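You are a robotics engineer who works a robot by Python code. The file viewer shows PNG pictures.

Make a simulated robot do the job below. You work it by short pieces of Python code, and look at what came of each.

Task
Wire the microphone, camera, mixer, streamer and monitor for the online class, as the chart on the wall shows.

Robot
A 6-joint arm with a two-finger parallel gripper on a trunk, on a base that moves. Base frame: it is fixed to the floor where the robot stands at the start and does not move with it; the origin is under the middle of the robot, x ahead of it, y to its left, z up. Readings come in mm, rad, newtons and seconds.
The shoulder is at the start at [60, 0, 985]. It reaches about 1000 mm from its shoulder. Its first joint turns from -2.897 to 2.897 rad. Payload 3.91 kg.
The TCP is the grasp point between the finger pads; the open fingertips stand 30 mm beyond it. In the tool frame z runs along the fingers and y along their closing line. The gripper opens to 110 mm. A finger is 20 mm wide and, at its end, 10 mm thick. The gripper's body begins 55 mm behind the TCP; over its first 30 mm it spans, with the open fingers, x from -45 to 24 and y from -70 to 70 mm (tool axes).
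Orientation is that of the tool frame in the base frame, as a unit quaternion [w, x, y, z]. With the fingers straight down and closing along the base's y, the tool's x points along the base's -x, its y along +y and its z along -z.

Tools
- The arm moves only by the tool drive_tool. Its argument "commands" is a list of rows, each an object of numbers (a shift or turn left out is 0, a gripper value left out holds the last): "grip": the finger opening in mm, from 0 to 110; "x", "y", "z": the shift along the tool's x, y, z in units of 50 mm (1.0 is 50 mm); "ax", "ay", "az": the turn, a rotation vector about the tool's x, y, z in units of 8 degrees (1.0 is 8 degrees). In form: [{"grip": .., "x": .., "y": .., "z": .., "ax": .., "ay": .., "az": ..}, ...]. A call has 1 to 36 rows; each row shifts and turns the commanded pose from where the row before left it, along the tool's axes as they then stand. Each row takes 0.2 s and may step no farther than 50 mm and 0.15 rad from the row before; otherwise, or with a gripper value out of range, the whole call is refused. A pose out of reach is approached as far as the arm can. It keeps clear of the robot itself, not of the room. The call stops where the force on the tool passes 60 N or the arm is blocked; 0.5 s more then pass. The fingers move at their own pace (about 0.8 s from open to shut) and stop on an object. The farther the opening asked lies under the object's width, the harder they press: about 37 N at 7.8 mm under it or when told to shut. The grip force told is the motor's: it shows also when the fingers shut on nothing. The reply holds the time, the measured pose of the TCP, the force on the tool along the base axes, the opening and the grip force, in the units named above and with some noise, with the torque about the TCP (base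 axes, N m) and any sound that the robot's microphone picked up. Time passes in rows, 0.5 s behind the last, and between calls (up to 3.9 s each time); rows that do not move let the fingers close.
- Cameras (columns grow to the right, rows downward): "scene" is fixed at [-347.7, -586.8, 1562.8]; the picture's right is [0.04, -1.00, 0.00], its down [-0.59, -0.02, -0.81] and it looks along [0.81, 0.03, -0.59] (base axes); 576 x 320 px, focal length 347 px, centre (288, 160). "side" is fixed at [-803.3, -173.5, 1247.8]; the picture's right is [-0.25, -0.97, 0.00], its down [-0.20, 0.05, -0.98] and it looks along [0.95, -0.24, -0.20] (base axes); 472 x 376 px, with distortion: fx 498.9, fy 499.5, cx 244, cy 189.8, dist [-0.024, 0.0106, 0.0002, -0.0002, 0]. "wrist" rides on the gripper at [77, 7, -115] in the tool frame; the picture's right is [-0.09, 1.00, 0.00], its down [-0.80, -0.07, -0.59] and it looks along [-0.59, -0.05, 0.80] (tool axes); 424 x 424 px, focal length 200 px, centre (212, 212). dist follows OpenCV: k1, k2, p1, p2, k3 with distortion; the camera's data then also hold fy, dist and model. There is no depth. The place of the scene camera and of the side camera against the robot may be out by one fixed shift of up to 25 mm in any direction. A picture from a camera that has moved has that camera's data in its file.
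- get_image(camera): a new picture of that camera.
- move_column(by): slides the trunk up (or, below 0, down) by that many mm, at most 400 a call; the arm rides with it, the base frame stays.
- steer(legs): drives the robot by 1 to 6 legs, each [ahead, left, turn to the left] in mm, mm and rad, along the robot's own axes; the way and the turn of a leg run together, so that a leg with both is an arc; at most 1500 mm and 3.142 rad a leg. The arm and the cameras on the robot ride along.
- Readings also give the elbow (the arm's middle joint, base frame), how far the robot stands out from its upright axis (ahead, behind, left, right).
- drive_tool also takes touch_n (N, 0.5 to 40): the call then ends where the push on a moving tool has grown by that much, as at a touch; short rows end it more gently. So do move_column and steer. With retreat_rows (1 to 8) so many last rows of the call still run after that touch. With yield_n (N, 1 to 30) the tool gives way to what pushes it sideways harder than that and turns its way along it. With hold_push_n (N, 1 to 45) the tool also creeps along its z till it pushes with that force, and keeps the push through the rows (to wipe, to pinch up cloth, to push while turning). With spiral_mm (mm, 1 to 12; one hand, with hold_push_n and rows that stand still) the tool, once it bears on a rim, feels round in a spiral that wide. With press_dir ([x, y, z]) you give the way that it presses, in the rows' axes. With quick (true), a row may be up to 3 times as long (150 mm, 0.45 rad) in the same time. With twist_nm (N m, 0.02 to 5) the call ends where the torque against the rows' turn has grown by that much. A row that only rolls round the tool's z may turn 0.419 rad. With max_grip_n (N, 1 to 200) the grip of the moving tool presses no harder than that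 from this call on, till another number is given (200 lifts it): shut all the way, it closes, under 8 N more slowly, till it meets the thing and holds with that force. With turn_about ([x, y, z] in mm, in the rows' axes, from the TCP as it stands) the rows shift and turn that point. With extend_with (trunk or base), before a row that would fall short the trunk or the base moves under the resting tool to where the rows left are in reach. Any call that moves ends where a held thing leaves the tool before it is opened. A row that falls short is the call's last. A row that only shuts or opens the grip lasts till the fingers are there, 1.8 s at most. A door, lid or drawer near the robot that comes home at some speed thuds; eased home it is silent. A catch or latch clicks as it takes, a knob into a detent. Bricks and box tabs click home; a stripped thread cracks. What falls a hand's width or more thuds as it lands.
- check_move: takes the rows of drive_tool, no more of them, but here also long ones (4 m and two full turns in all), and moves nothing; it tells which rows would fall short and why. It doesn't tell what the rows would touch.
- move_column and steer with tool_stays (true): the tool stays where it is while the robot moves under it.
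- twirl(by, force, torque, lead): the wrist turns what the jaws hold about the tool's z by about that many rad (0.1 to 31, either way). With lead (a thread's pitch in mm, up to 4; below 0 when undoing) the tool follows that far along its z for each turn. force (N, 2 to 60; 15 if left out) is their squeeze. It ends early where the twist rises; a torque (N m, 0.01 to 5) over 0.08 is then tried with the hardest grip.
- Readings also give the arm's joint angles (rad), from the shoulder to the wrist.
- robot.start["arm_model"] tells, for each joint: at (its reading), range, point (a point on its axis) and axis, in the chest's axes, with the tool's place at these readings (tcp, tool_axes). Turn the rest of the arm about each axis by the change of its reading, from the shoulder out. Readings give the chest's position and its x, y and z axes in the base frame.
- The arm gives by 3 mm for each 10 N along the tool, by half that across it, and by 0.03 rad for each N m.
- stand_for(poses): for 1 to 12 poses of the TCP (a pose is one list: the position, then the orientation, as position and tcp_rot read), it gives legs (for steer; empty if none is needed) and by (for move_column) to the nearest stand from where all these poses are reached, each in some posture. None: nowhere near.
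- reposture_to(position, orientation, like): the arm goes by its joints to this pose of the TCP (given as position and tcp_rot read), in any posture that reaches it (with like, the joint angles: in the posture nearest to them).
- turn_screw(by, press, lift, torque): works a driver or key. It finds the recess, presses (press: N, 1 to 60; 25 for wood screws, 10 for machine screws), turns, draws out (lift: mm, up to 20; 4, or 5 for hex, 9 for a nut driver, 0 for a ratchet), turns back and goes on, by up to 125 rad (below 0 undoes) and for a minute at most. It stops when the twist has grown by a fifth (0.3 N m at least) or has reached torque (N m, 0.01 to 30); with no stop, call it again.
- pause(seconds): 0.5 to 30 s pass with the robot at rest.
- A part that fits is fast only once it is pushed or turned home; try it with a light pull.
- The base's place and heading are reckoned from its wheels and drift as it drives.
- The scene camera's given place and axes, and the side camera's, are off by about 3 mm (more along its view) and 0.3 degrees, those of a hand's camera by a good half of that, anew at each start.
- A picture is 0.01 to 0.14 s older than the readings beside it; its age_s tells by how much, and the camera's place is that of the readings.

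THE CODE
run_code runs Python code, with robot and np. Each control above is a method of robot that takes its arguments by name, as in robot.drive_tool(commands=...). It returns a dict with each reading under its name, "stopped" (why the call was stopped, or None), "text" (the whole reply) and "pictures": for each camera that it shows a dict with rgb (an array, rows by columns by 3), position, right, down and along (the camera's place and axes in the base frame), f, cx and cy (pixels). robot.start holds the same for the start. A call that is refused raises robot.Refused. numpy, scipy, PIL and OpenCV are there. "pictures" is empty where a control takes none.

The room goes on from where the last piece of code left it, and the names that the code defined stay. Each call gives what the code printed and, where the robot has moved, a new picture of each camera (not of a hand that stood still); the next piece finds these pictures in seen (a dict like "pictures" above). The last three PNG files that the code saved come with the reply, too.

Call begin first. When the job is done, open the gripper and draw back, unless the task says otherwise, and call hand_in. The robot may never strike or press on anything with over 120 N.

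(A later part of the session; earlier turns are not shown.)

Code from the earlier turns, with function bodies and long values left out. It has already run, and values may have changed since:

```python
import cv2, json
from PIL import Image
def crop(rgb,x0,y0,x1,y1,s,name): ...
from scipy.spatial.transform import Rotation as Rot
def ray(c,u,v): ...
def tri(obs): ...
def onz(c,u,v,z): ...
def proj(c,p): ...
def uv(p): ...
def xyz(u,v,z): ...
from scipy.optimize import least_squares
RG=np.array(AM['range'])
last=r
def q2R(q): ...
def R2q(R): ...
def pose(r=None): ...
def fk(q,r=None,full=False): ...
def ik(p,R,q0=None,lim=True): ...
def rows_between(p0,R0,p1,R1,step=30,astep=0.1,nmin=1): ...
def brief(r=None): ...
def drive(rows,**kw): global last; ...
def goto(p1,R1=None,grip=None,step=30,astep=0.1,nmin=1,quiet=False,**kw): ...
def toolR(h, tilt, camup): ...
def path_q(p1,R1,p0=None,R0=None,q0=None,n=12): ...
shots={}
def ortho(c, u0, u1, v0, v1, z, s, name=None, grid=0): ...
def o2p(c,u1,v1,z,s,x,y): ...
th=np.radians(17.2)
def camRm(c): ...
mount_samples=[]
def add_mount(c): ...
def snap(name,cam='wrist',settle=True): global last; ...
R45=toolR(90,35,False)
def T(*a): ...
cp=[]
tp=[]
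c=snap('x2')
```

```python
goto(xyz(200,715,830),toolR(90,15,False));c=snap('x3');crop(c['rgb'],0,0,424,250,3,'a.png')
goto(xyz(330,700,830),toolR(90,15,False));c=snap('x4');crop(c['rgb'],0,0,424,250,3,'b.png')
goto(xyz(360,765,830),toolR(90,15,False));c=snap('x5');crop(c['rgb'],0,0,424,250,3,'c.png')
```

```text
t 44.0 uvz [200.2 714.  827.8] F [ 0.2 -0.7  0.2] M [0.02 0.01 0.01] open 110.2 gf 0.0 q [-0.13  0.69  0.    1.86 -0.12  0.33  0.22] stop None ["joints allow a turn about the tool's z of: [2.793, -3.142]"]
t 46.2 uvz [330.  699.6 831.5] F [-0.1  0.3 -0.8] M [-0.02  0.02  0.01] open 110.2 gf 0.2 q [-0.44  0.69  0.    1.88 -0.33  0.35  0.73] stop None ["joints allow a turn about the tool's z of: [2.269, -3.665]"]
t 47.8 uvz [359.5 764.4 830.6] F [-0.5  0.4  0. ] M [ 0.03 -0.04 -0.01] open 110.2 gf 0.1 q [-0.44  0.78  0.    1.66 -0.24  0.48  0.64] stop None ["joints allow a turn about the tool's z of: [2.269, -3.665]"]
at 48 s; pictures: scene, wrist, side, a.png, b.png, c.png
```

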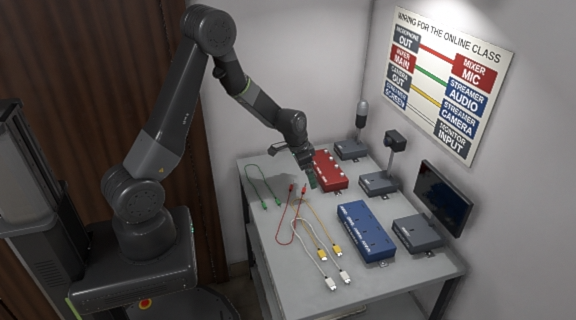

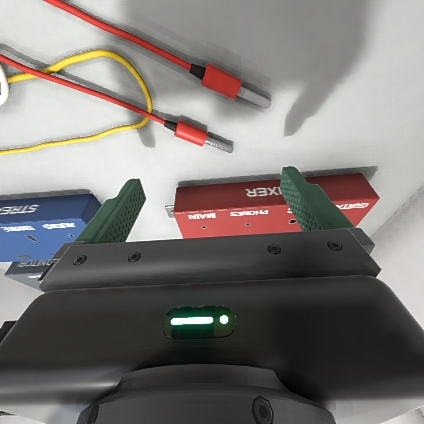

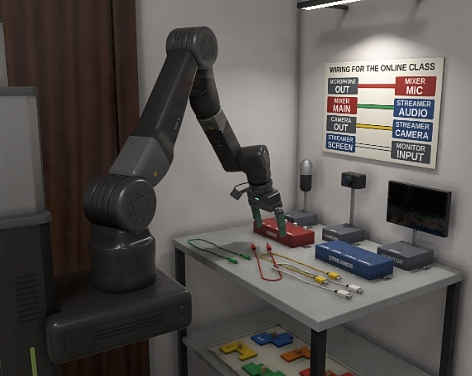

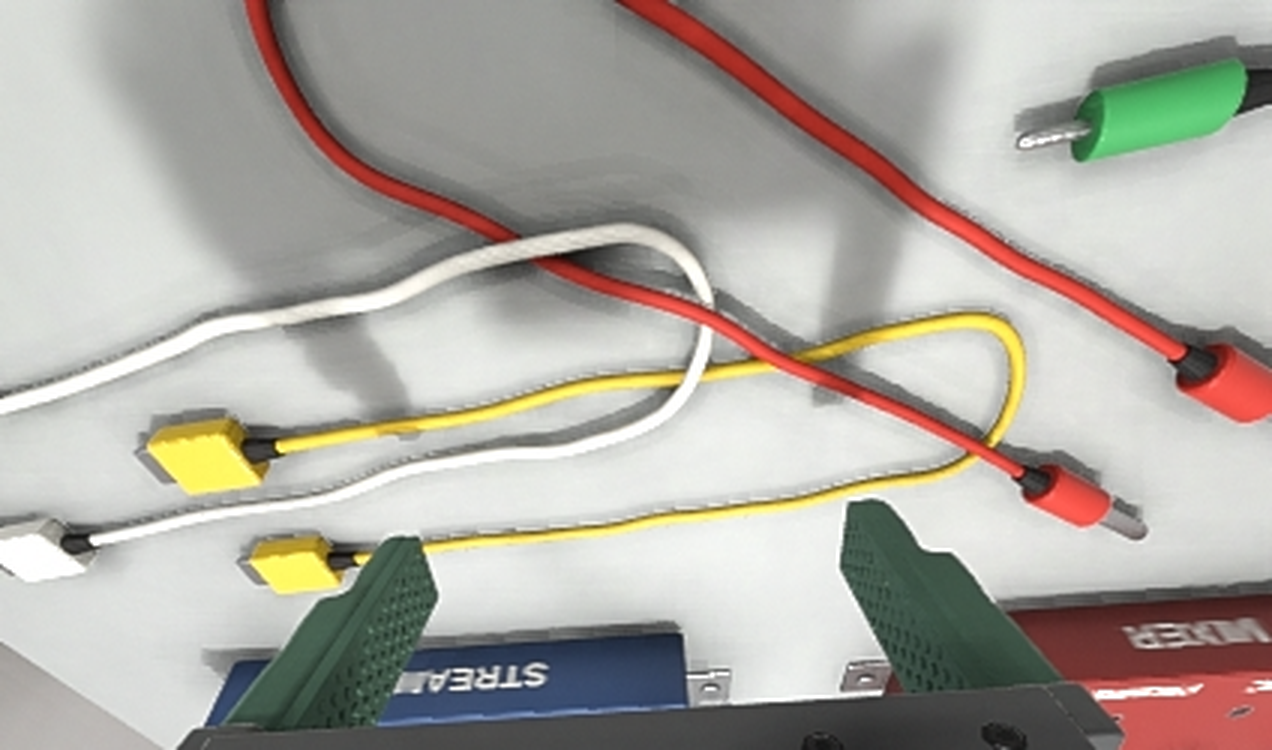

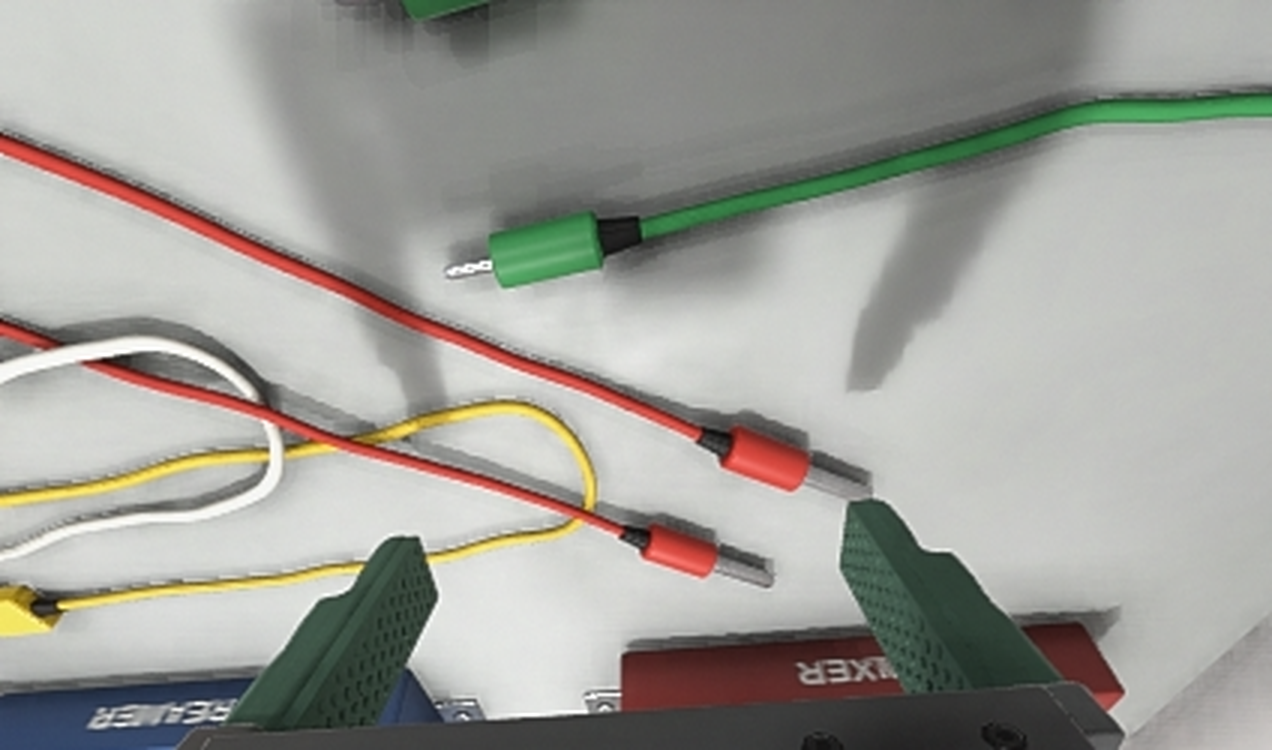

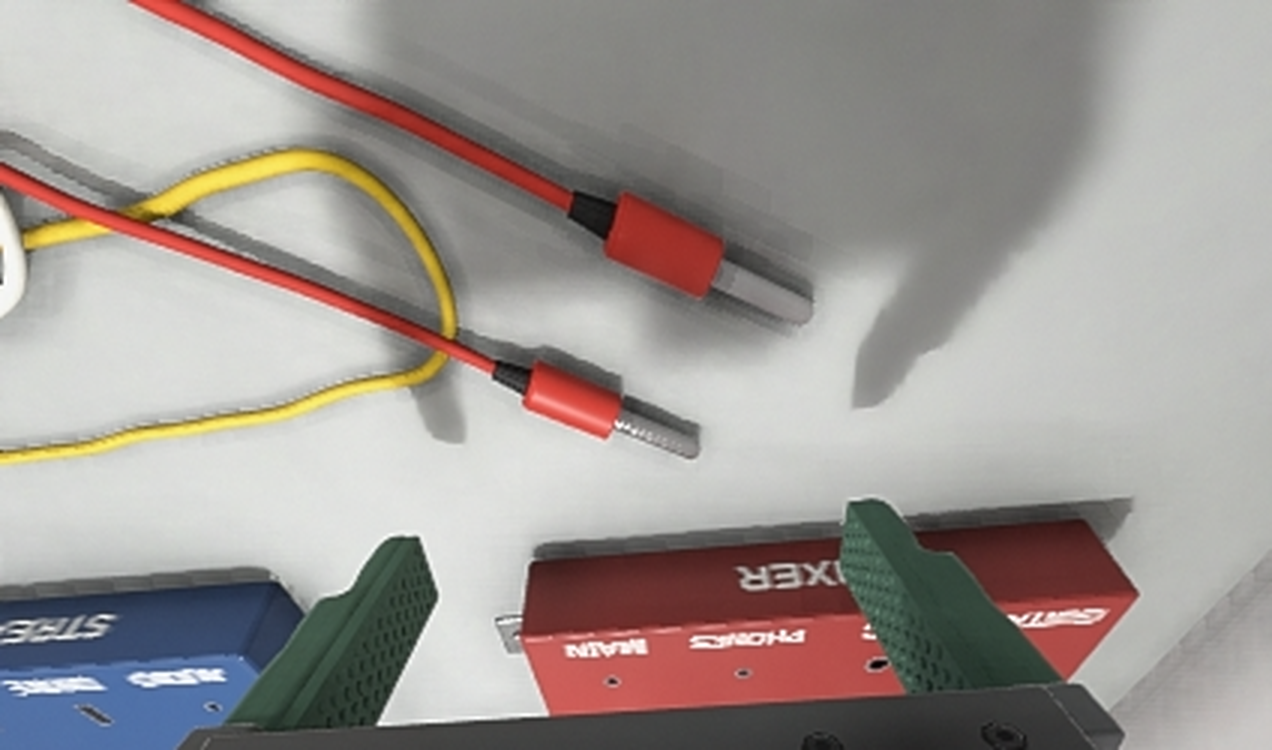

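```python
def check(p1,R1,n=12):
    qs=path_q(np.asarray(p1,float),R1,n=n)
    ok=((qs>=RG[:,0]-1e-6)&(qs<=RG[:,1]+1e-6)).all();dq=np.abs(np.diff(np.vstack([last['joint angles'],qs]),axis=0)).max()
    js=np.array([uv(fk(q,full=True)[2][3:]) for q in qs])
    return ok,round(float(dq),2),qs[-1].round(2),'maxu',js[...,0].max().round(),'maxv',js[...,1].max().round(),'minz',js[...,2].min().round()
def cgoto(p1,R1=None,**kw):
    R1=pose()[1] if R1 is None else R1
    ch=check(p1,R1)
    if not ch[0] or ch[1]>0.6: print('CHECK FAILED',ch);raise RuntimeError('path')
    r=goto(p1,R1,**kw)
    if r['stopped'] and not kw.get('touch_n'): raise RuntimeError('stopped '+str(r['stopped']))
    return r
cgoto(xyz(360,790,880),toolR(90,10,False),quiet=True)
cgoto(xyz(400,900,870),toolR(90,10,False));snap('c1')
cgoto(xyz(270,900,880),toolR(90,10,False));snap('c2')
cgoto(xyz(110,900,870),toolR(90,10,False));snap('c3')
cgoto(xyz(150,860,880),toolR(45,15,False));snap('c4')
cgoto(xyz(130,860,880),toolR(0,20,False));snap('c5')
cgoto(xyz(400,860,880),toolR(0,20,False));snap('c6')
cgoto(xyz(300,860,890),toolR(90,10,False),quiet=True)
cgoto(xyz(330,860,880),toolR(180,10,False));snap('c7')
cgoto(xyz(100,860,880),toolR(180,15,False));snap('c8')
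def sheet(names,name,s=1,h=250,cols=3):
    ims=[np.asarray(shots[n]['rgb'])[:h].astype(np.uint8) for n in names]
    while len(ims)%cols: ims.append(np.zeros_like(ims[0]))
    im=np.vstack([np.hstack(ims[i:i+cols]) for i in range(0,len(ims),cols)])
    Image.fromarray(im).resize((im.shape[1]*s,im.shape[0]*s),Image.LANCZOS).save(name)
sheet(['c%d'%i for i in range(1,9)],'a.png')
```

```text
t 50.5 uvz [400.5 900.  869.5] F [ 0.7 -0.8 -0.6] M [-0.02 -0.01  0.02] open 110.2 gf 0.1 q [-0.4   0.97  0.    1.04 -0.09  0.96  0.44] stop None ["joints allow a turn about the tool's z of: [2.443, -3.316]"]
t 52.5 uvz [267.6 899.5 877.5] F [-0.1 -0.  -0.3] M [0. 0. 0.] open 110.2 gf 0.0 q [-0.19  0.91  0.    1.14 -0.03  0.92  0.2 ] stop None ["joints allow a turn about the tool's z of: [2.793, -3.142]"]
t 54.6 uvz [110.4 900.4 872.3] F [ 0.4  0.2 -0.4] M [-0.02  0.    0.01] open 110.2 gf 0.1 q [ 0.06  0.93  0.    1.1   0.01  0.94 -0.07] stop None ["joints allow a turn about the tool's z of: [2.967, -2.793]"]
t 57.1 uvz [149.4 860.5 880.5] F [-0.2 -0.4 -1.3] M [-0.01  0.02  0.03] open 110.2 gf 0.0 q [ 0.07  0.84  0.    1.22  0.25  0.92 -1.  ] stop None ["joints allow a turn about the tool's z of: [4.014, -1.92]"]
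t 59.7 uvz [130.6 858.8 880.2] F [-0.3  0.5 -0.6] M [ 0.02 -0.    0.02] open 110.2 gf 0.1 q [ 0.15  0.94  0.    1.02  0.37  1.25 -1.86] stop None ["joints allow a turn about the tool's z of: [4.712, -1.047]"]
t 62.6 uvz [400.4 859.2 878.8] F [ 0.1 -0.2  0.4] M [0.01 0.01 0.01] open 110.2 gf 0.1 q [-0.29  0.92  0.    1.07  0.38  1.08 -1.46] stop None ["joints allow a turn about the tool's z of: [4.363, -1.396]"]
t 70.7 uvz [330.8 862.  880.1] F [-0.4  0.1  0.2] M [ 0.03  0.03 -0.04] open 110.2 gf 0.1 q [-0.35  0.94  0.    1.1  -0.17  1.17  1.99] stop None ["joints allow a turn about the tool's z of: [0.873, -4.887]"]
t 73.4 uvz [ 97.3 857.6 878.3] F [-0.4  0.3  0.5] M [-0.02  0.02 -0.01] open 110.2 gf 0.2 q [ 0.    0.91  0.    1.19 -0.29  1.06  1.7 ] stop None ["joints allow a turn about the tool's z of: [1.222, -4.712]"]
at 74 s; pictures: scene, wrist, side, a.png
```

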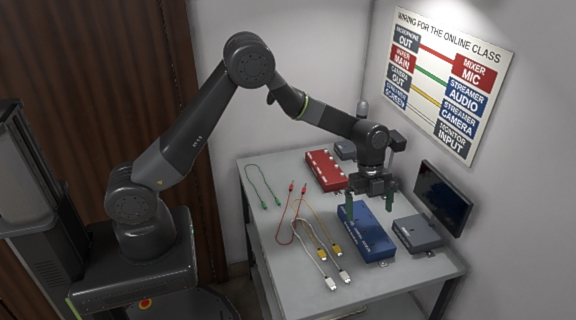

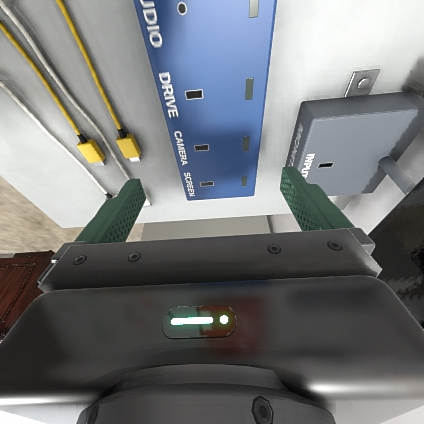

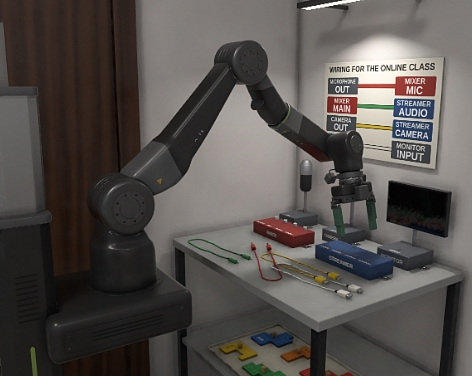

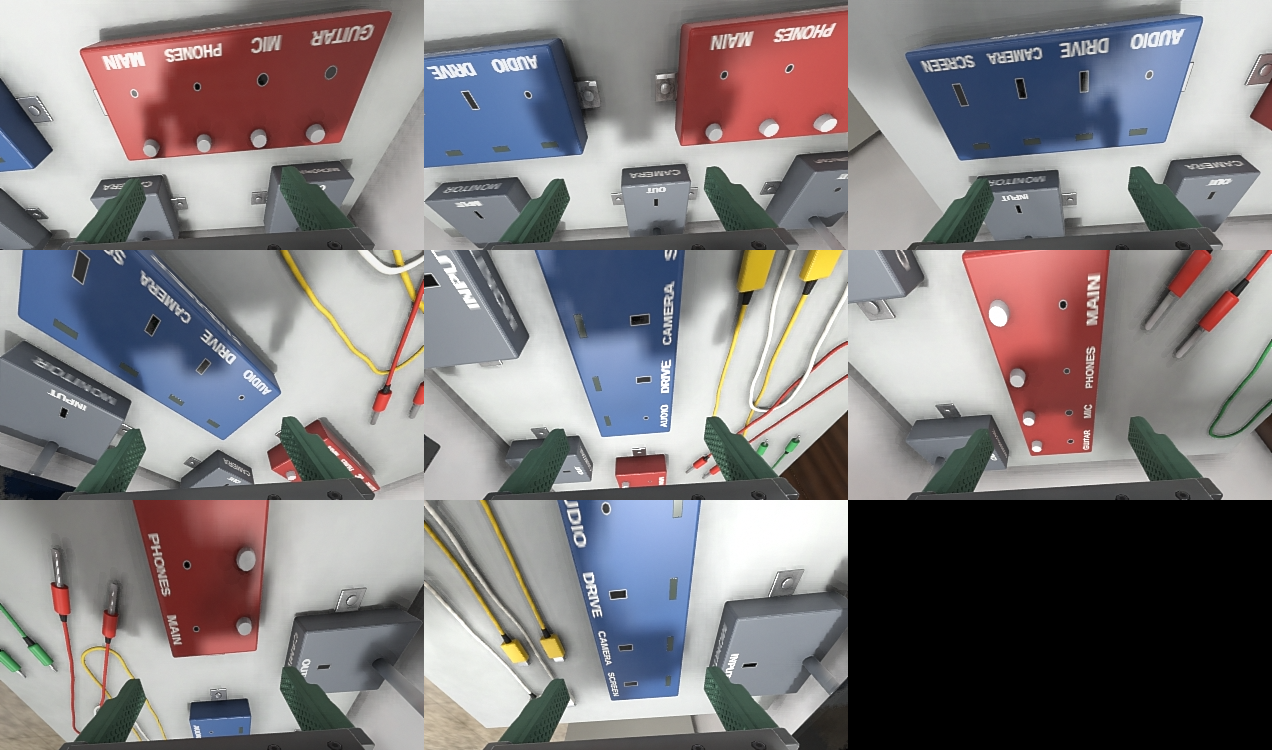

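```python
from scipy.signal import fftconvolve
from scipy import ndimage as ndi
SK={'SCREEN':(32.5,848),'CAMERA':(82.5,848),'DRIVE':(132.5,848),'AUDIO':(182.8,848),'MAIN':(342.8,848),'PHONES':(392.6,848),'MIC':(442.6,848),'GUITAR':(492.6,848),'INPUT':(48,982),'COUT':(288,982),'MOUT':(512,982)}
SK={k:np.array([*v,790.7]) for k,v in SK.items()}
fmask=np.ones((424,424),np.uint8)
cv2.fillPoly(fmask,[np.array([[60,245],[100,195],[128,173],[146,173],[152,200],[135,245]]),np.array([[275,160],[300,160],[325,180],[370,235],[295,240],[275,195]]),np.array([[0,240],[424,220],[424,424],[0,424]])],0)
def findsock(c,s0,usemask=True,hw=13):
    S=6
    px=proj(c,np.array([xyz(s0[0]+a,s0[1]+b,s0[2]) for a in(-6,6) for b in (-9,9)]))
    if (xyz(*s0)-c['position'])@c['along']<30 or px.min()<1 or px.max()>422: return None
    if usemask and not all(fmask[int(y),int(x)] for x,y in px): return None
    im=ortho(c,s0[0]-hw,s0[0]+hw,s0[1]-hw,s0[1]+hw,s0[2],S);g=im.astype(float).mean(2)
    g=ndi.gaussian_filter(g,2);gy,gx=np.gradient(g);n=g.shape[0]
    w=np.outer(np.hanning(n)**0.5,np.hanning(n)**0.5);gx*=w;gy*=w
    a=-(fftconvolve(gx,gx)+fftconvolve(gy,gy));y,x=np.unravel_index(a.argmax(),a.shape)
    q=a.max()/((gx**2+gy**2).sum())
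    cx,cy=x/2+0.5,y/2+0.5
    p=np.array([s0[0]+hw-cx/S,s0[1]+hw-cy/S,s0[2]])
    return p,q,im
OB=[]
for n,c in shots.items():
    if n=='tmp':continue
    for k,s0 in SK.items():
        f=findsock(c,s0)
        if f is None: continue
        p,q,im=f;d=np.linalg.norm(xyz(*s0)-c['position'])
        if q>0.6 and d<290 and np.abs(p-s0).max()<5: OB.append((n,k,proj(c,xyz(*p)),p,q,d))
for n in shots:
    o=[(k,(p-SK[k])[:2].round(1).tolist()) for nn,k,px,p,q,d in OB if nn==n]
    if o: print(n,o)
```

```text
s2 [('SCREEN', [-0.2, 2.2]), ('CAMERA', [0.2, 2.4])]
s3 [('SCREEN', [-0.9, 0.2]), ('CAMERA', [-0.7, 0.1]), ('DRIVE', [-0.2, 0.1]), ('AUDIO', [-0.1, 0.2]), ('INPUT', [-1.4, 1.5])]
s4 [('SCREEN', [2.2, -0.2]), ('CAMERA', [2.0, -0.1]), ('DRIVE', [1.8, -0.2]), ('AUDIO', [1.5, -0.1])]
s5 [('DRIVE', [0.7, -0.3]), ('AUDIO', [0.3, -0.2]), ('MAIN', [0.1, 0.1]), ('PHONES', [0.3, 0.2]), ('MIC', [0.3, 0.2]), ('COUT', [-0.2, 0.4])]
s6 [('MAIN', [-0.4, -0.2]), ('PHONES', [0.0, -0.2]), ('MIC', [0.0, -0.1]), ('GUITAR', [0.2, -0.1])]
s7 [('MAIN', [-0.8, 0.2]), ('PHONES', [-0.5, 0.3]), ('MIC', [-0.6, 0.4]), ('GUITAR', [-0.2, 0.6])]
v1 [('COUT', [-1.2, 1.2])]
v2 [('CAMERA', [0.4, -0.3]), ('INPUT', [0.2, 0.2])]
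v3 [('INPUT', [-0.1, -1.2])]
x2 [('SCREEN', [-0.2, 1.2]), ('CAMERA', [0.2, 1.3])]
c1 [('MAIN', [-0.1, 0.4]), ('PHONES', [0.2, 0.4]), ('MIC', [0.4, 0.4]), ('GUITAR', [0.7, 0.4])]
c2 [('DRIVE', [0.5, -0.4]), ('AUDIO', [0.1, -0.4]), ('MAIN', [0.4, -0.2]), ('PHONES', [0.9, -0.2]), ('COUT', [-0.2, 0.8])]
c3 [('SCREEN', [0.8, 0.6]), ('CAMERA', [1.0, 0.7]), ('AUDIO', [1.6, 0.8]), ('INPUT', [0.6, 1.5])]
c4 [('CAMERA', [0.1, -1.0]), ('DRIVE', [0.0, -1.1]), ('AUDIO', [-0.4, -1.2]), ('INPUT', [-0.1, -0.6])]
c5 [('CAMERA', [0.2, 1.4]), ('DRIVE', [0.5, 1.3]), ('AUDIO', [0.2, 1.2])]
c6 [('MAIN', [0.1, -0.2]), ('PHONES', [0.4, -0.3]), ('MIC', [0.7, -0.2]), ('GUITAR', [0.8, -0.2])]
c7 [('MAIN', [0.0, -0.2]), ('PHONES', [0.4, -0.1])]
c8 [('SCREEN', [2.1, -0.8]), ('CAMERA', [2.0, -1.2]), ('DRIVE', [2.1, -1.0]), ('INPUT', [1.4, 0.3])]
at 74 s; pictures: none, as the robot has not moved
```

```python
names=sorted(set(o[0] for o in OB));keys=list(SK)
def corr(c,mt,mr,dp=np.zeros(3),dr=np.zeros(3),f=None):
    M=camRm(c);M2=Rot.from_rotvec(dr).as_matrix()@M@Rot.from_rotvec(mr).as_matrix()
    d=dict(c);d['position']=np.array(c['position'])+M@mt+dp;d['right'],d['down'],d['along']=M2.T
    if f: d['f']=f
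    return d
def unpack(x):
    mt=x[:3];mr=x[3:6]/1000;zt=x[6];sk={k:np.r_[x[7+2*i:9+2*i],zt] for i,k in enumerate(keys)};o=7+2*len(keys)
    return mt,mr,sk,{n:(x[o+6*i:o+6*i+3],x[o+6*i+3:o+6*i+6]/1000) for i,n in enumerate(names)}
def res(x):
    mt,mr,sk,d=unpack(x);cs={n:corr(shots[n],mt,mr,*d[n]) for n in names};out=[]
    for n,k,px,p,q,dd in OB: out+=list((proj(cs[n],xyz(*sk[k]))-px)/0.2)
    for n in names: out+=list(d[n][0]/0.7)+list(d[n][1]/0.001)
    out+=list(mt/1.5)+list(mr/0.003)
    for k in keys: out+=list((sk[k]-SK[k])[:2]/10)
    return np.array(out)
x0=np.r_[np.zeros(6),790.7,np.concatenate([SK[k][:2] for k in keys]),np.zeros(6*len(names))]
s=least_squares(res,x0,loss='soft_l1');mt,mr,sk,dd=unpack(s.x)
print('mt',mt,'mr',mr,'rms px',np.sqrt((s.fun[:2*len(OB)]**2).mean())*0.2)
cov=np.linalg.inv(s.jac.T@s.jac);print('sd',np.sqrt(np.diag(cov))[:7])
for k in keys: print(k,sk[k])
for n in names:
    c=shots[n];p,R=c['tcp'];print(n,uv(dd[n][0]).round(1),(dd[n][1]*1000).round(1),(R.T@(c['position']+dd[n][0]-p)).round(1))
print(np.array([m[0] for m in mount_samples]).mean(0))
```

```text
mt [ 0.678 -0.839  1.008] mr [-0.002 -0.001 -0.002] rms px 0.060219902697288434
sd [0.443 0.901 0.703 1.933 1.479 1.326 1.009]
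SCREEN [ 33.407 848.368 790.304]
CAMERA [ 83.368 848.323 790.304]
DRIVE [133.39  848.225 790.304]
AUDIO [183.356 848.223 790.304]
MAIN [342.977 848.273 790.304]
PHONES [392.935 848.266 790.304]
MIC [442.8   848.265 790.304]
GUITAR [492.809 848.27  790.304]
INPUT [ 48.574 982.97  790.304]
COUT [287.947 982.845 790.304]
MOUT [512.    982.    790.304]
c1 [-0.3 -0.4  0. ] [ 0.1  0.  -0.5] [  78.     4.7 -113.6]
c2 [-0.2  0.3  0. ] [-0.1  0.2 -0.3] [  78.4    5.6 -115.6]
c3 [-0.7 -0.5 -0.4] [-0.2  0.4  0.3] [  78.1    4.3 -116. ]
c4 [0.1 1.1 0.8] [-0.  -0.3 -0.5] [  80.3    7.3 -114. ]
c5 [ 0.2 -0.7  0. ] [ 0.2  0.  -0. ] [  79.2    7.2 -115.5]
c6 [-0.2  0.8 -0.2] [-0.2  0.1 -0.1] [  78.4    8.6 -115. ]
c7 [ 0.2 -0.  -0.1] [ 0.  -0.1  0. ] [  75.1    5.1 -114.7]
c8 [-0.8  0.8  0.1] [-0.2  0.3 -0.2] [  75.5    6.3 -113.9]
s2 [ 0.3 -0.9 -0.7] [0.4 0.1 0.1] [  78.5    5.9 -114.7]
s3 [ 1.2  0.  -0.6] [ 0.1 -0.2  0.3] [  78.2    6.1 -114.9]
s4 [-1.2  0.   1. ] [-0.2  0.4  0.2] [  78.2    6.4 -114.3]
s5 [-0.1  0.   0.6] [-0.1 -0.1  0.2] [  78.3    6.  -113.4]
s6 [0.1 0.2 0. ] [-0.1 -0.1 -0.1] [  77.8    5.4 -112.9]
s7 [ 0.2 -0.3 -0.2] [ 0.2 -0.   0.3] [  77.9    5.  -114. ]
v1 [ 0.2 -0.2 -0.5] [ 0.3 -0.1  0.1] [  78.     6.1 -114.5]
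v2 [-0.  -0.1  0.1] [0.  0.  0.1] [  77.7    6.4 -114.5]
v3 [0.2 0.4 0.9] [-0.3 -0.2  0. ] [  77.3    5.9 -114.9]
x2 [ 0.4 -0.2 -0.2] [ 0.1 -0.1  0.1] [  79.     6.5 -113.9]
[  78.011    5.867 -114.446]
at 74 s; pictures: none, as the robot has not moved
```

```python
SK=sk;ZT=790.3
Mrot=Rot.from_matrix(np.array([m[1] for m in mount_samples])).mean().as_matrix()
print(Mrot)
def grip(w,**kw):
    r=drive([dict(grip=float(w))],**kw);return r
def rel(d,nmin=1,step=30,quiet=False,**kw):
    # shift by d given in (u,v,z)
    p,R=pose();return goto(p+xyz(*d),R,nmin=nmin,step=step,quiet=quiet,**kw)
cgoto(xyz(100,700,880),toolR(135,0,False),quiet=True)
cgoto(xyz(60,615,800),toolR(135,0,False));c0=snap('f_open')
grip(20);c1=snap('f20');brief()
grip(2);c2=snap('f2');brief()
ims=[np.asarray(c['rgb'])[150:250,110:310] for c in (c0,c1,c2)]
Image.fromarray(np.vstack(ims).astype(np.uint8)).resize((200*5,300*5),Image.LANCZOS).save('a.png')
rel((0,0,-12))
rel((0,0,-14),nmin=14,touch_n=3)
c=snap('touch');brief();print(uv(c['position']))
rel((0,0,25))
```

```text
[[-0.087 -0.801 -0.592]
 [ 0.996 -0.07  -0.052]
 [-0.    -0.594  0.804]]
t 77.6 uvz [ 61.3 613.5 801.3] F [ 0.2 -0.9  0.8] M [0.02 0.03 0.03] open 110.2 gf 0.2 q [0.24 0.72 0.   1.88 0.   0.54 0.54] stop None ["joints allow a turn about the tool's z of: [2.443, -3.491]"]
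t 79.9 uvz [ 60.5 613.3 802.2] F [-0.3  0.5 -0.3] M [0.02 0.02 0.  ] open 19.5 gf 0.1 q [0.24 0.72 0.   1.88 0.   0.54 0.54] stop None ['mean force: [0.43, 0.38, -0.26]']
t 81.2 uvz [ 60.  614.7 801.8] F [-0.3 -0.4 -0.2] M [ 0.02  0.02 -0.01] open 0.0 gf 29.5 q [0.24 0.72 0.   1.88 0.   0.54 0.53] stop None ['mean force: [-0.35, -0.12, 0.1]']
t 81.9 uvz [ 60.6 613.7 788.3] F [0.6 0.4 0. ] M [-0.   -0.02  0.01] open 0.0 gf 28.4 q [0.24 0.75 0.   1.89 0.   0.5  0.53] stop None ["joints allow a turn about the tool's z of: [2.443, -3.491]"]
t 84.7 uvz [ 61.1 614.5 780.6] F [0.6 1.  1.1] M [0.01 0.01 0.  ] open 0.0 gf 28.5 q [0.24 0.77 0.   1.88 0.   0.48 0.53] stop stopped in row 11: the force on the tool changed by as much as was asked; the commanded pose now lies on the row's line, as far along as the tool got ["joints allow a turn about the tool's z of: [2.443, -3.491]", "stopped in row 11: the force on the tool changed by as much as was asked; the commanded pose now lies on the row's line, as far along as the tool got"]
t 85.2 uvz [ 61.1 614.5 780.6] F [-0.   1.   0.3] M [ 0.02 -0.02  0.02] open 0.0 gf 28.4 q [0.24 0.77 0.   1.88 0.   0.48 0.53] stop None ['mean force: [0.4, -0.42, 0.48]']
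[117.979 563.383 893.5  ]
t 86.5 uvz [ 61.  613.4 805.5] F [-0.8  0.8 -0.6] M [-0.    0.01  0.01] open 0.0 gf 28.9 q [0.24 0.71 0.   1.89 0.   0.55 0.54] stop None ["joints allow a turn about the tool's z of: [2.443, -3.491]"]
at 86 s; pictures: scene, wrist, side, a.png
```

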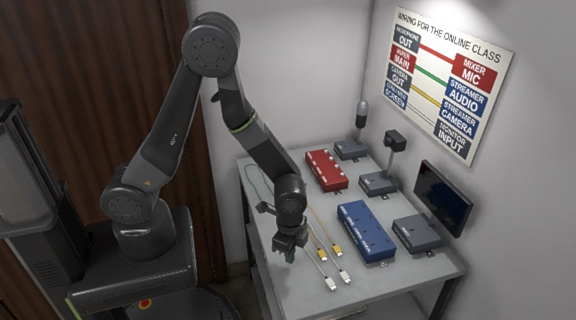

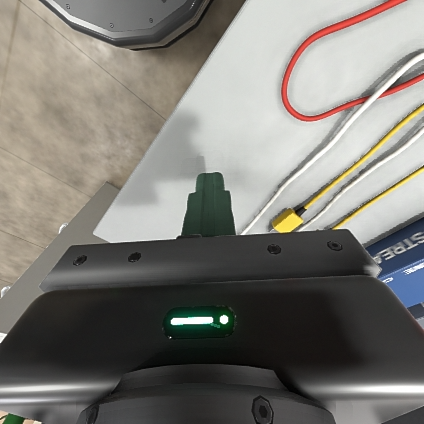

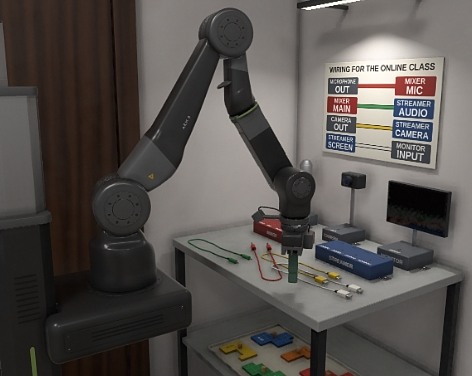

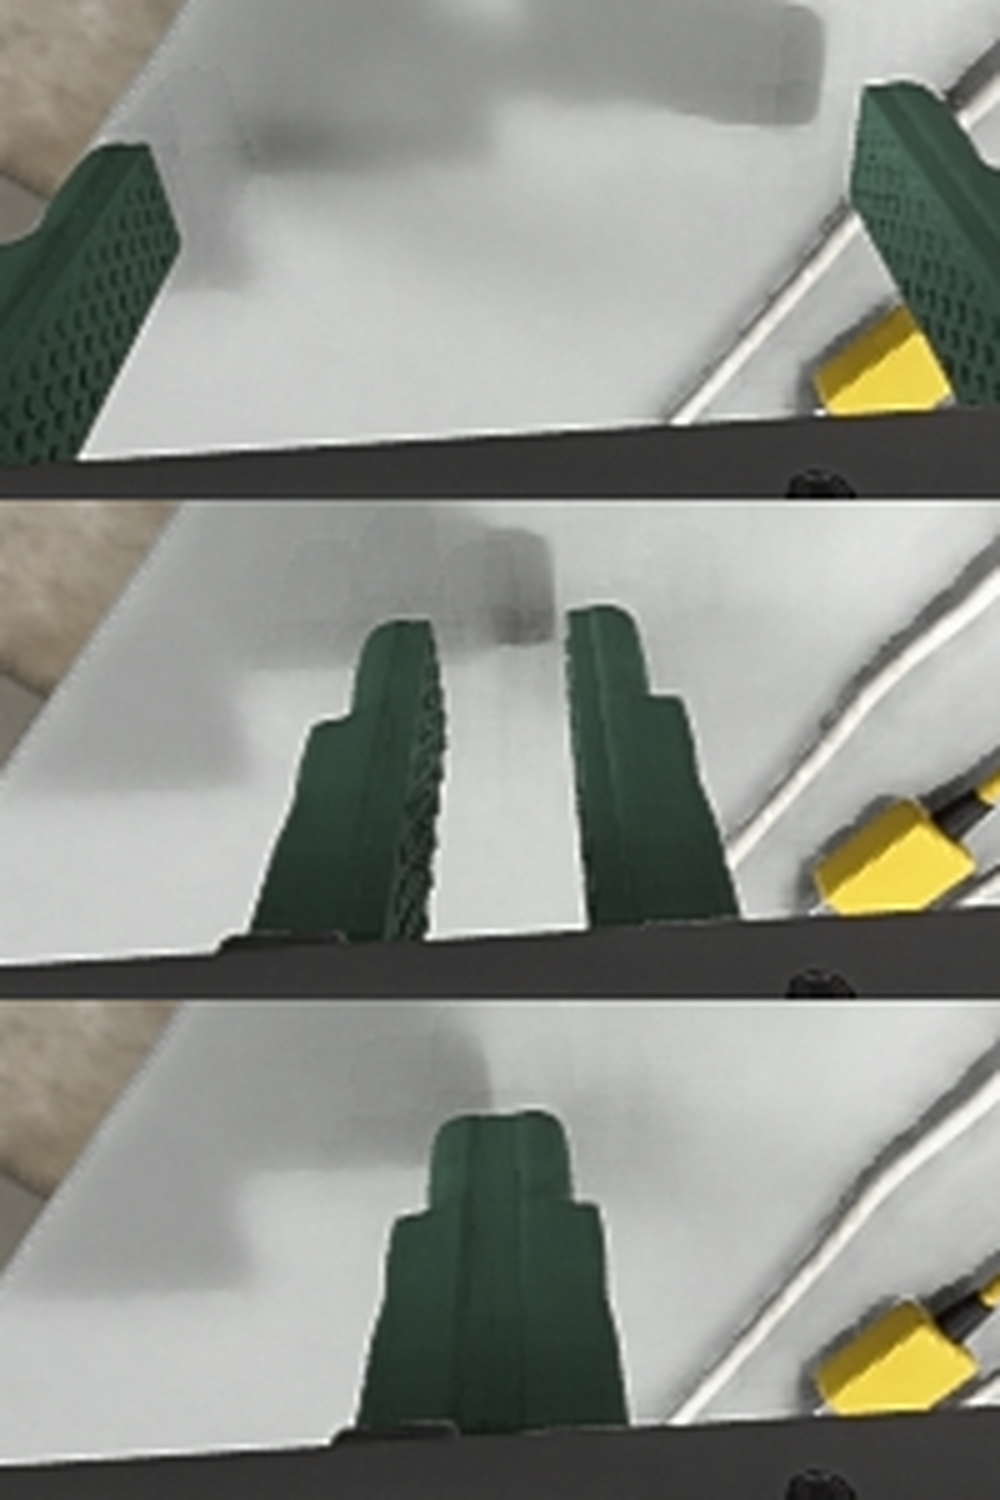

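```python
MR=Mrot@Rot.from_rotvec(mr).as_matrix()
def toolcam(m): return dict(position=np.array(m),right=MR[:,0],down=MR[:,1],along=MR[:,2],f=199.5,cx=212,cy=212)
fo=[((10,-55,30),(139.8,178.8)),((-10,-55,30),(146.4,199)),((10,55,30),(282.4,167.4)),((-10,55,30),(280,189.4)),((10,-9.9,30),(196,174)),((10,9.9,30),(223.4,172))]
s=least_squares(lambda m:np.concatenate([proj(toolcam(m),p)-px for p,px in fo]),[77,7,-115]);print(s.x,s.fun)
print(np.array([77,7,-115])+Mrot@mt, np.array([78,5.9,-114.5])+Mrot@mt)
def cc(n):
    c=shots[n] if isinstance(n,str) else n
    if isinstance(n,str) and n in dd: return corr(c,mt,mr,*dd[n])
    return corr(c,mt,mr)
a=ortho(cc('x5'),300,420,700,790,757,10,None,10);b=ortho(cc('x4'),260,380,630,675,756,10,None,10)
Image.fromarray(np.vstack([a,b])).save('a.png')
ortho(cc('x2'),-50,110,670,775,760,8,'b.png',10)
ortho(cc('s2'),-50,110,670,775,760,8,'c.png',10);
```

```text
[  76.433    7.715 -110.561] [-0.277 -0.458  0.318  0.792  0.238 -0.41  -0.412  0.641  0.892 -0.209 -0.757 -0.251]
[  77.016    7.682 -113.691] [  78.016    6.582 -113.191]
at 86 s; pictures: a.png, b.png, c.png
```

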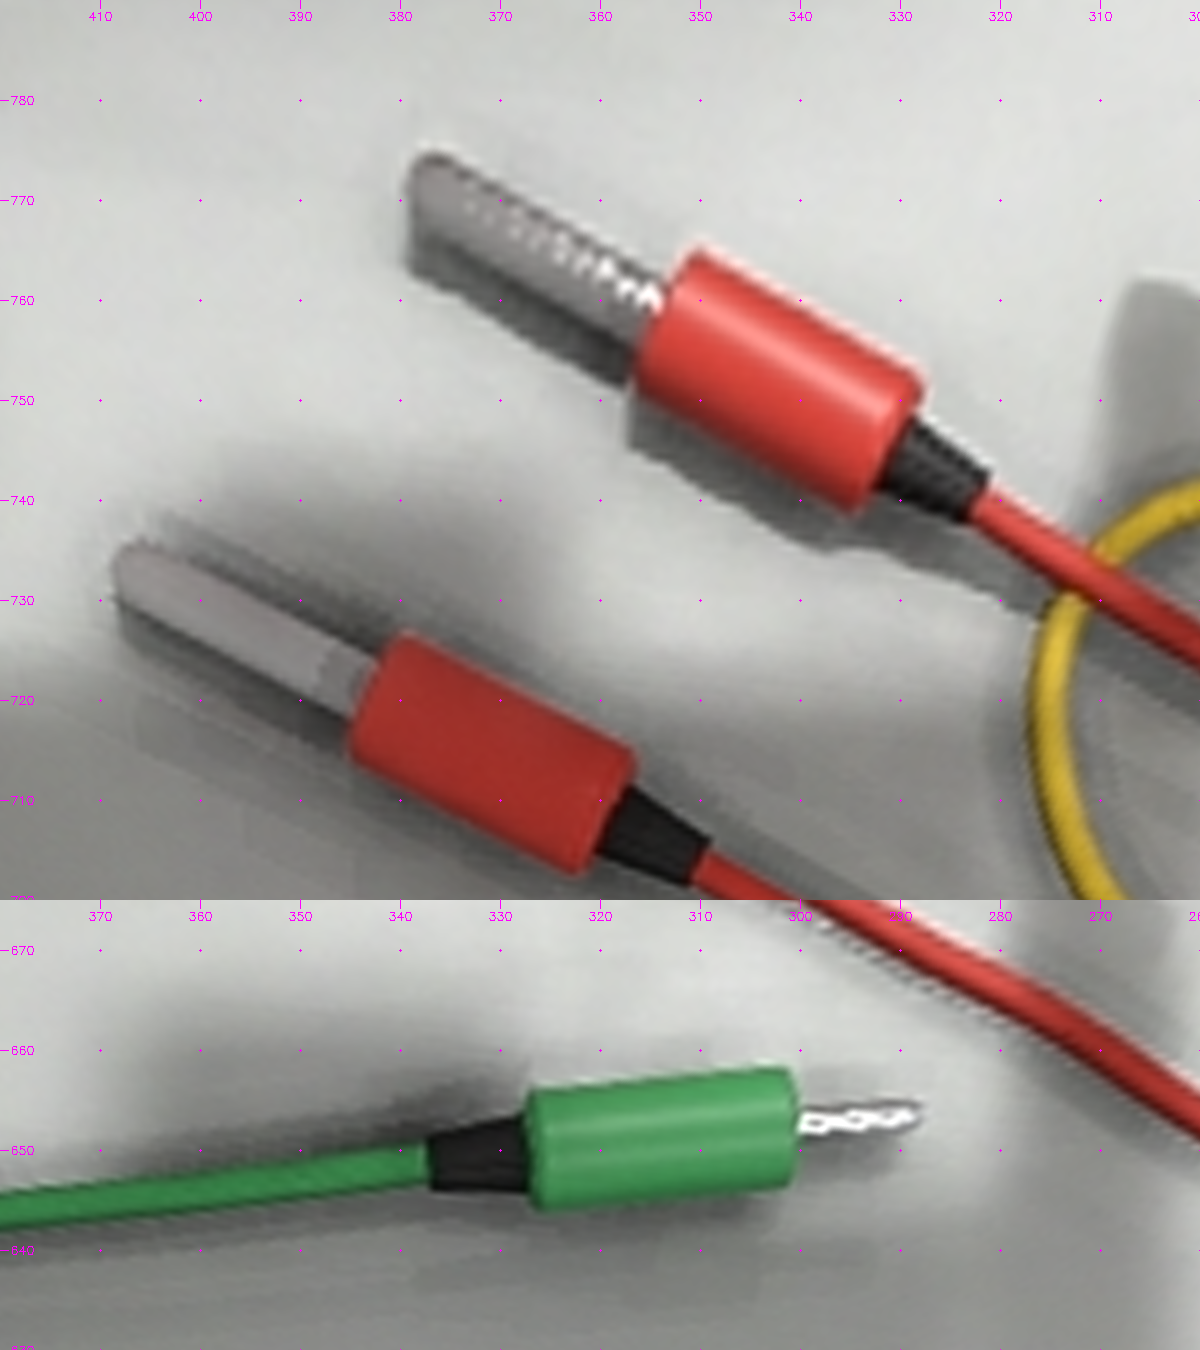

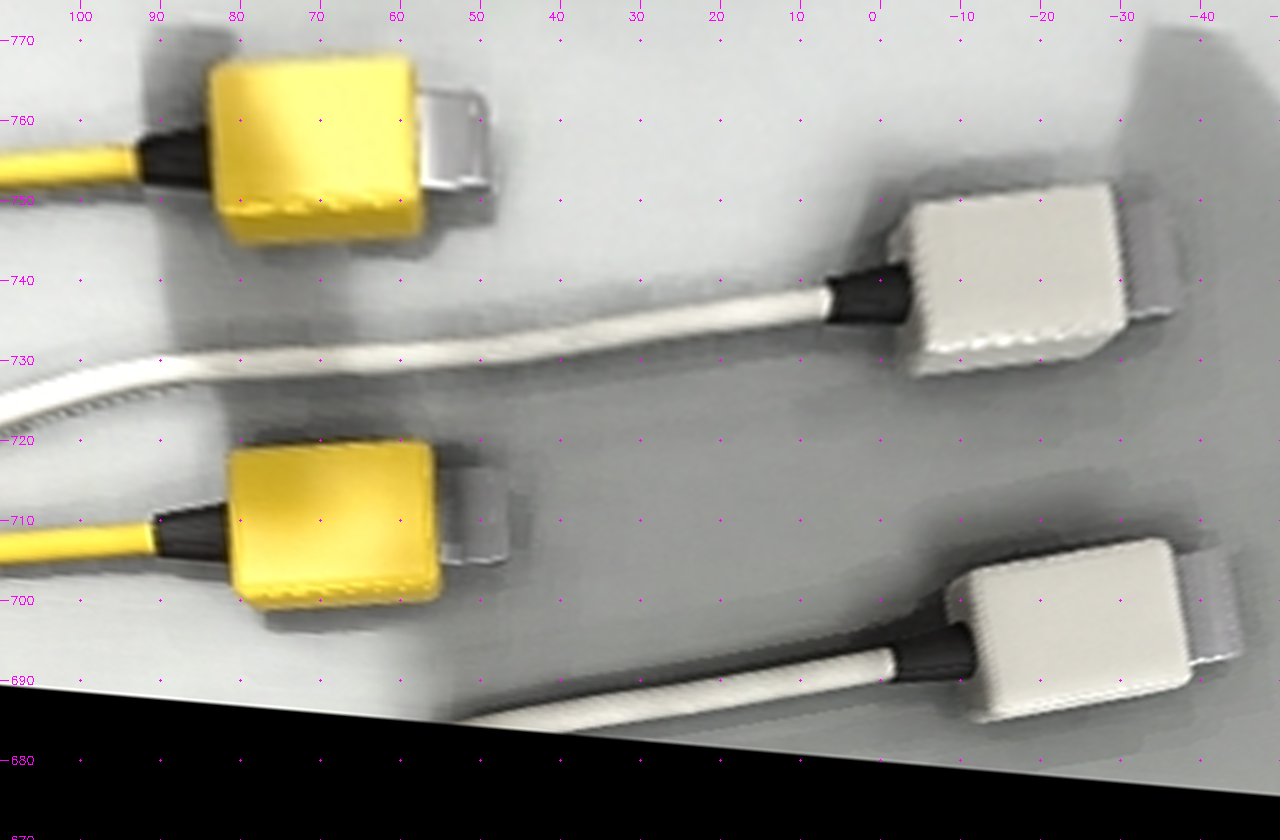

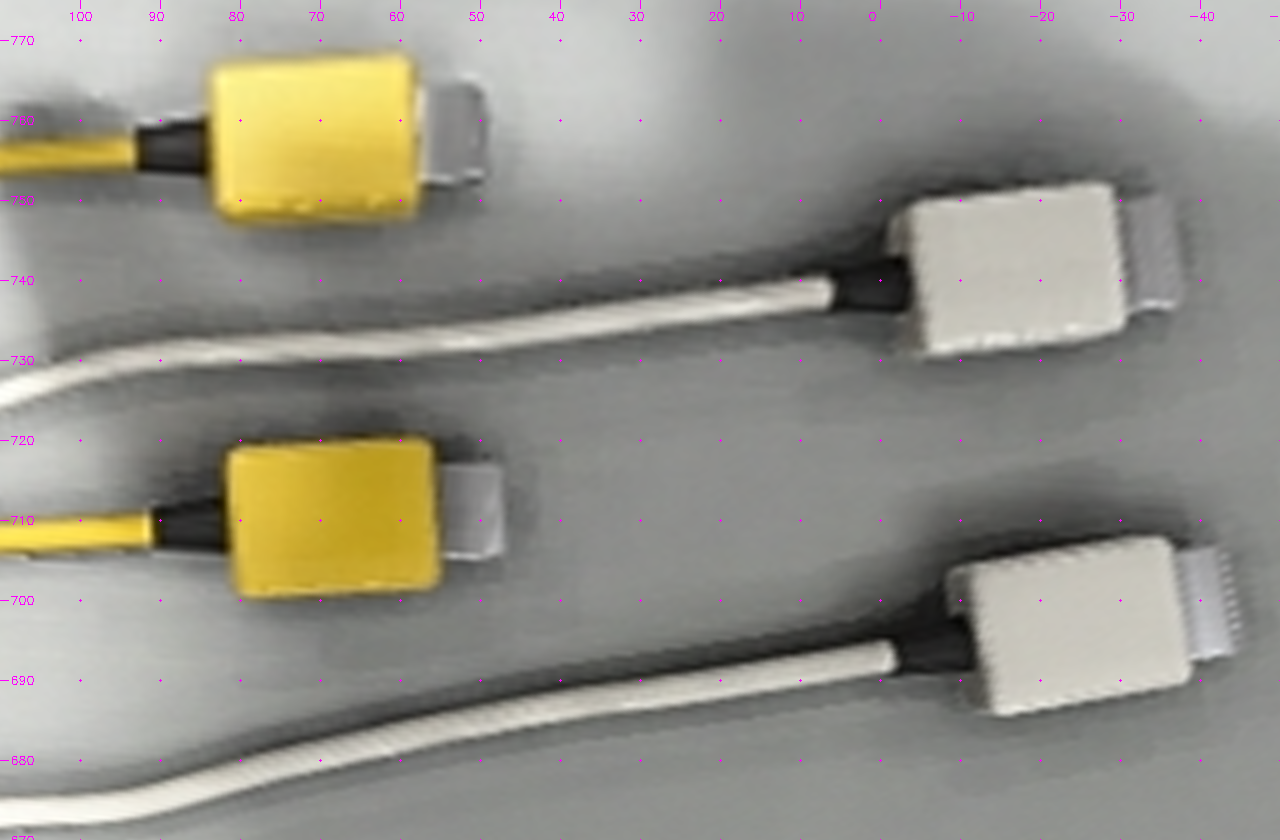

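```python
MOUNT=np.array([77,7.7,-113.3])
def est(c):
    # TCP pose from the corrected camera, averaged with the TCP reading
    k=corr(c,mt,mr);R=camRm(k)@MR.T;p=k['position']-R@MOUNT;p2,R2=c['tcp']
    return (p+p2)/2,Rot.from_matrix([R,R2]).mean().as_matrix()
def camfrom(p,R,c):
    d=dict(c);d['position']=p+R@MOUNT;d['right'],d['down'],d['along']=(R@MR).T;return d
def ce(c): return camfrom(*est(c),c)
cgoto(xyz(148,634,820),toolR(65,0,False),grip=18);c=snap('rb')
ortho(ce(c),100,240,580,700,752,8,'a.png',10);print(uv(est(c)[0]))
```

```text
t 89.4 uvz [149.1 633.4 818.3] F [ 0.2 -1.  -0.5] M [-0.02 -0.01  0.03] open 18.2 gf 0.1 q [-0.    0.67  0.    1.9  -0.01  0.57 -0.43] stop None ["joints allow a turn about the tool's z of: [3.316, -2.443]"]
[148.405 633.548 817.599]
at 90 s; pictures: scene, wrist, side, a.png
```

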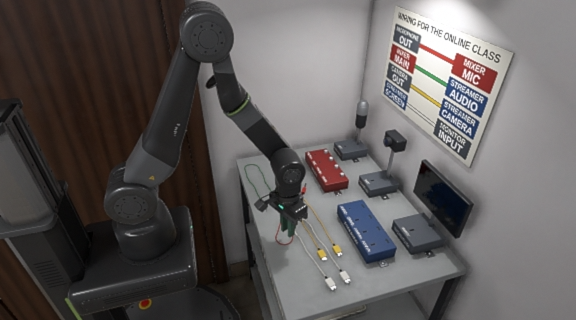

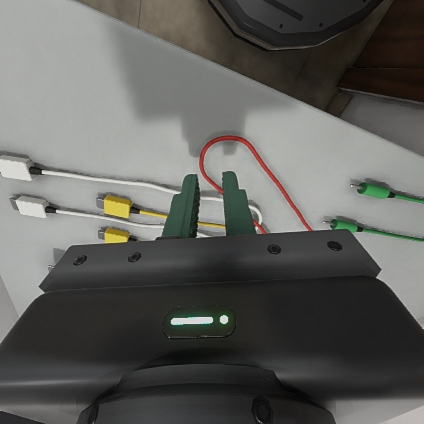

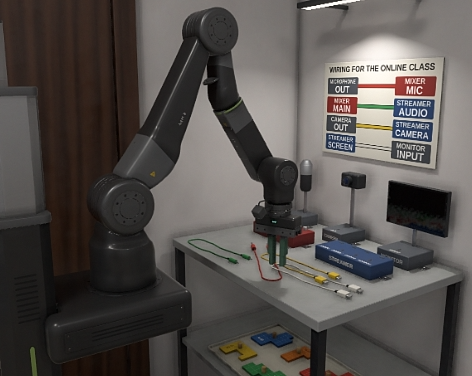

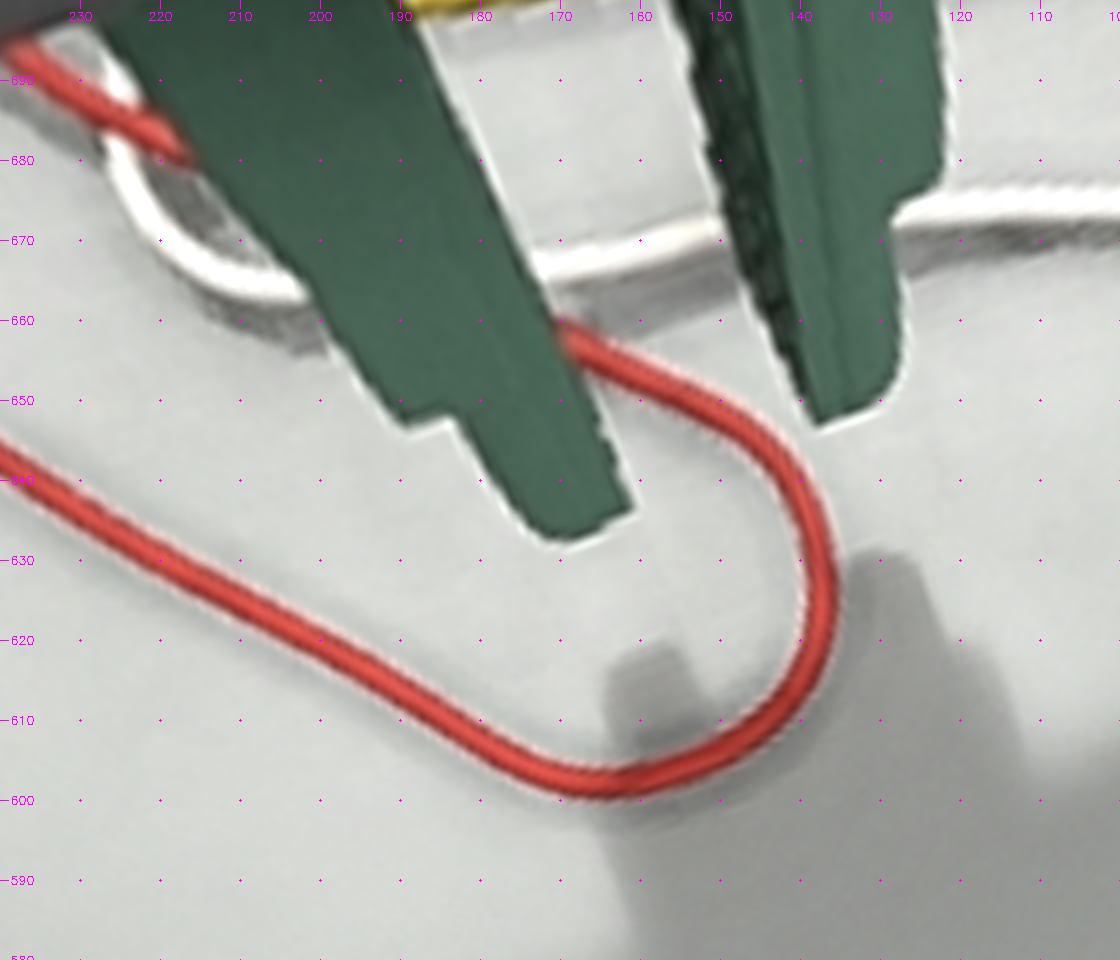

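```python
p=uv(est(c)[0]);rel(np.array([141.5,636,786])-p)
rel((0,0,-9),nmin=12,touch_n=2.5)
rel((0,0,0.6))
grip(0,max_grip_n=15);brief();c=snap('rg')
rel((10,5,60),step=12)
c=snap('rg2');crop(c['rgb'],0,0,424,250,3,'a.png')
```

```text
t 90.9 uvz [142.3 637.9 786.2] F [ 0.4 -0.5 -0.4] M [-0.04  0.03  0.02] open 18.2 gf 0.0 q [ 0.02  0.76  0.    1.89 -0.01  0.5  -0.45] stop None ["joints allow a turn about the tool's z of: [3.491, -2.443]"]
t 93.7 uvz [143.  637.4 779.9] F [-0.3 -0.4 -0.4] M [-0.01 -0.07  0.01] open 18.2 gf 0.0 q [ 0.02  0.77  0.    1.89 -0.01  0.48 -0.44] stop stopped in row 11: the force on the tool changed by as much as was asked; the commanded pose now lies on the row's line, as far along as the tool got ["joints allow a turn about the tool's z of: [3.491, -2.443]", "stopped in row 11: the force on the tool changed by as much as was asked; the commanded pose now lies on the row's line, as far along as the tool got"]
t 93.9 uvz [143.  637.4 779.9] F [-0.4  0.6 -0.6] M [-0.01 -0.03  0.01] open 18.2 gf 0.1 q [ 0.02  0.77  0.    1.89 -0.01  0.48 -0.44] stop None ["joints allow a turn about the tool's z of: [3.491, -2.443]"]
t 95.1 uvz [141.9 638.2 781.5] F [-0.3 -0.2  2.2] M [-0.02 -0.03  0.01] open 3.1 gf 35.6 q [ 0.02  0.77  0.    1.89 -0.01  0.49 -0.46] stop None ['mean force: [-0.17, 0.09, 0.98]', "joints allow a turn about the tool's z of: [3.491, -2.443]"]
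t 97.4 uvz [152.  644.1 840.2] F [ 0.  -0.1 -0.6] M [-0.04 -0.02  0.  ] open 3.3 gf 15.9 q [-0.01  0.63  0.    1.86 -0.01  0.66 -0.43] stop None ["joints allow a turn about the tool's z of: [3.316, -2.443]"]
at 98 s; pictures: scene, wrist, side, a.png
```

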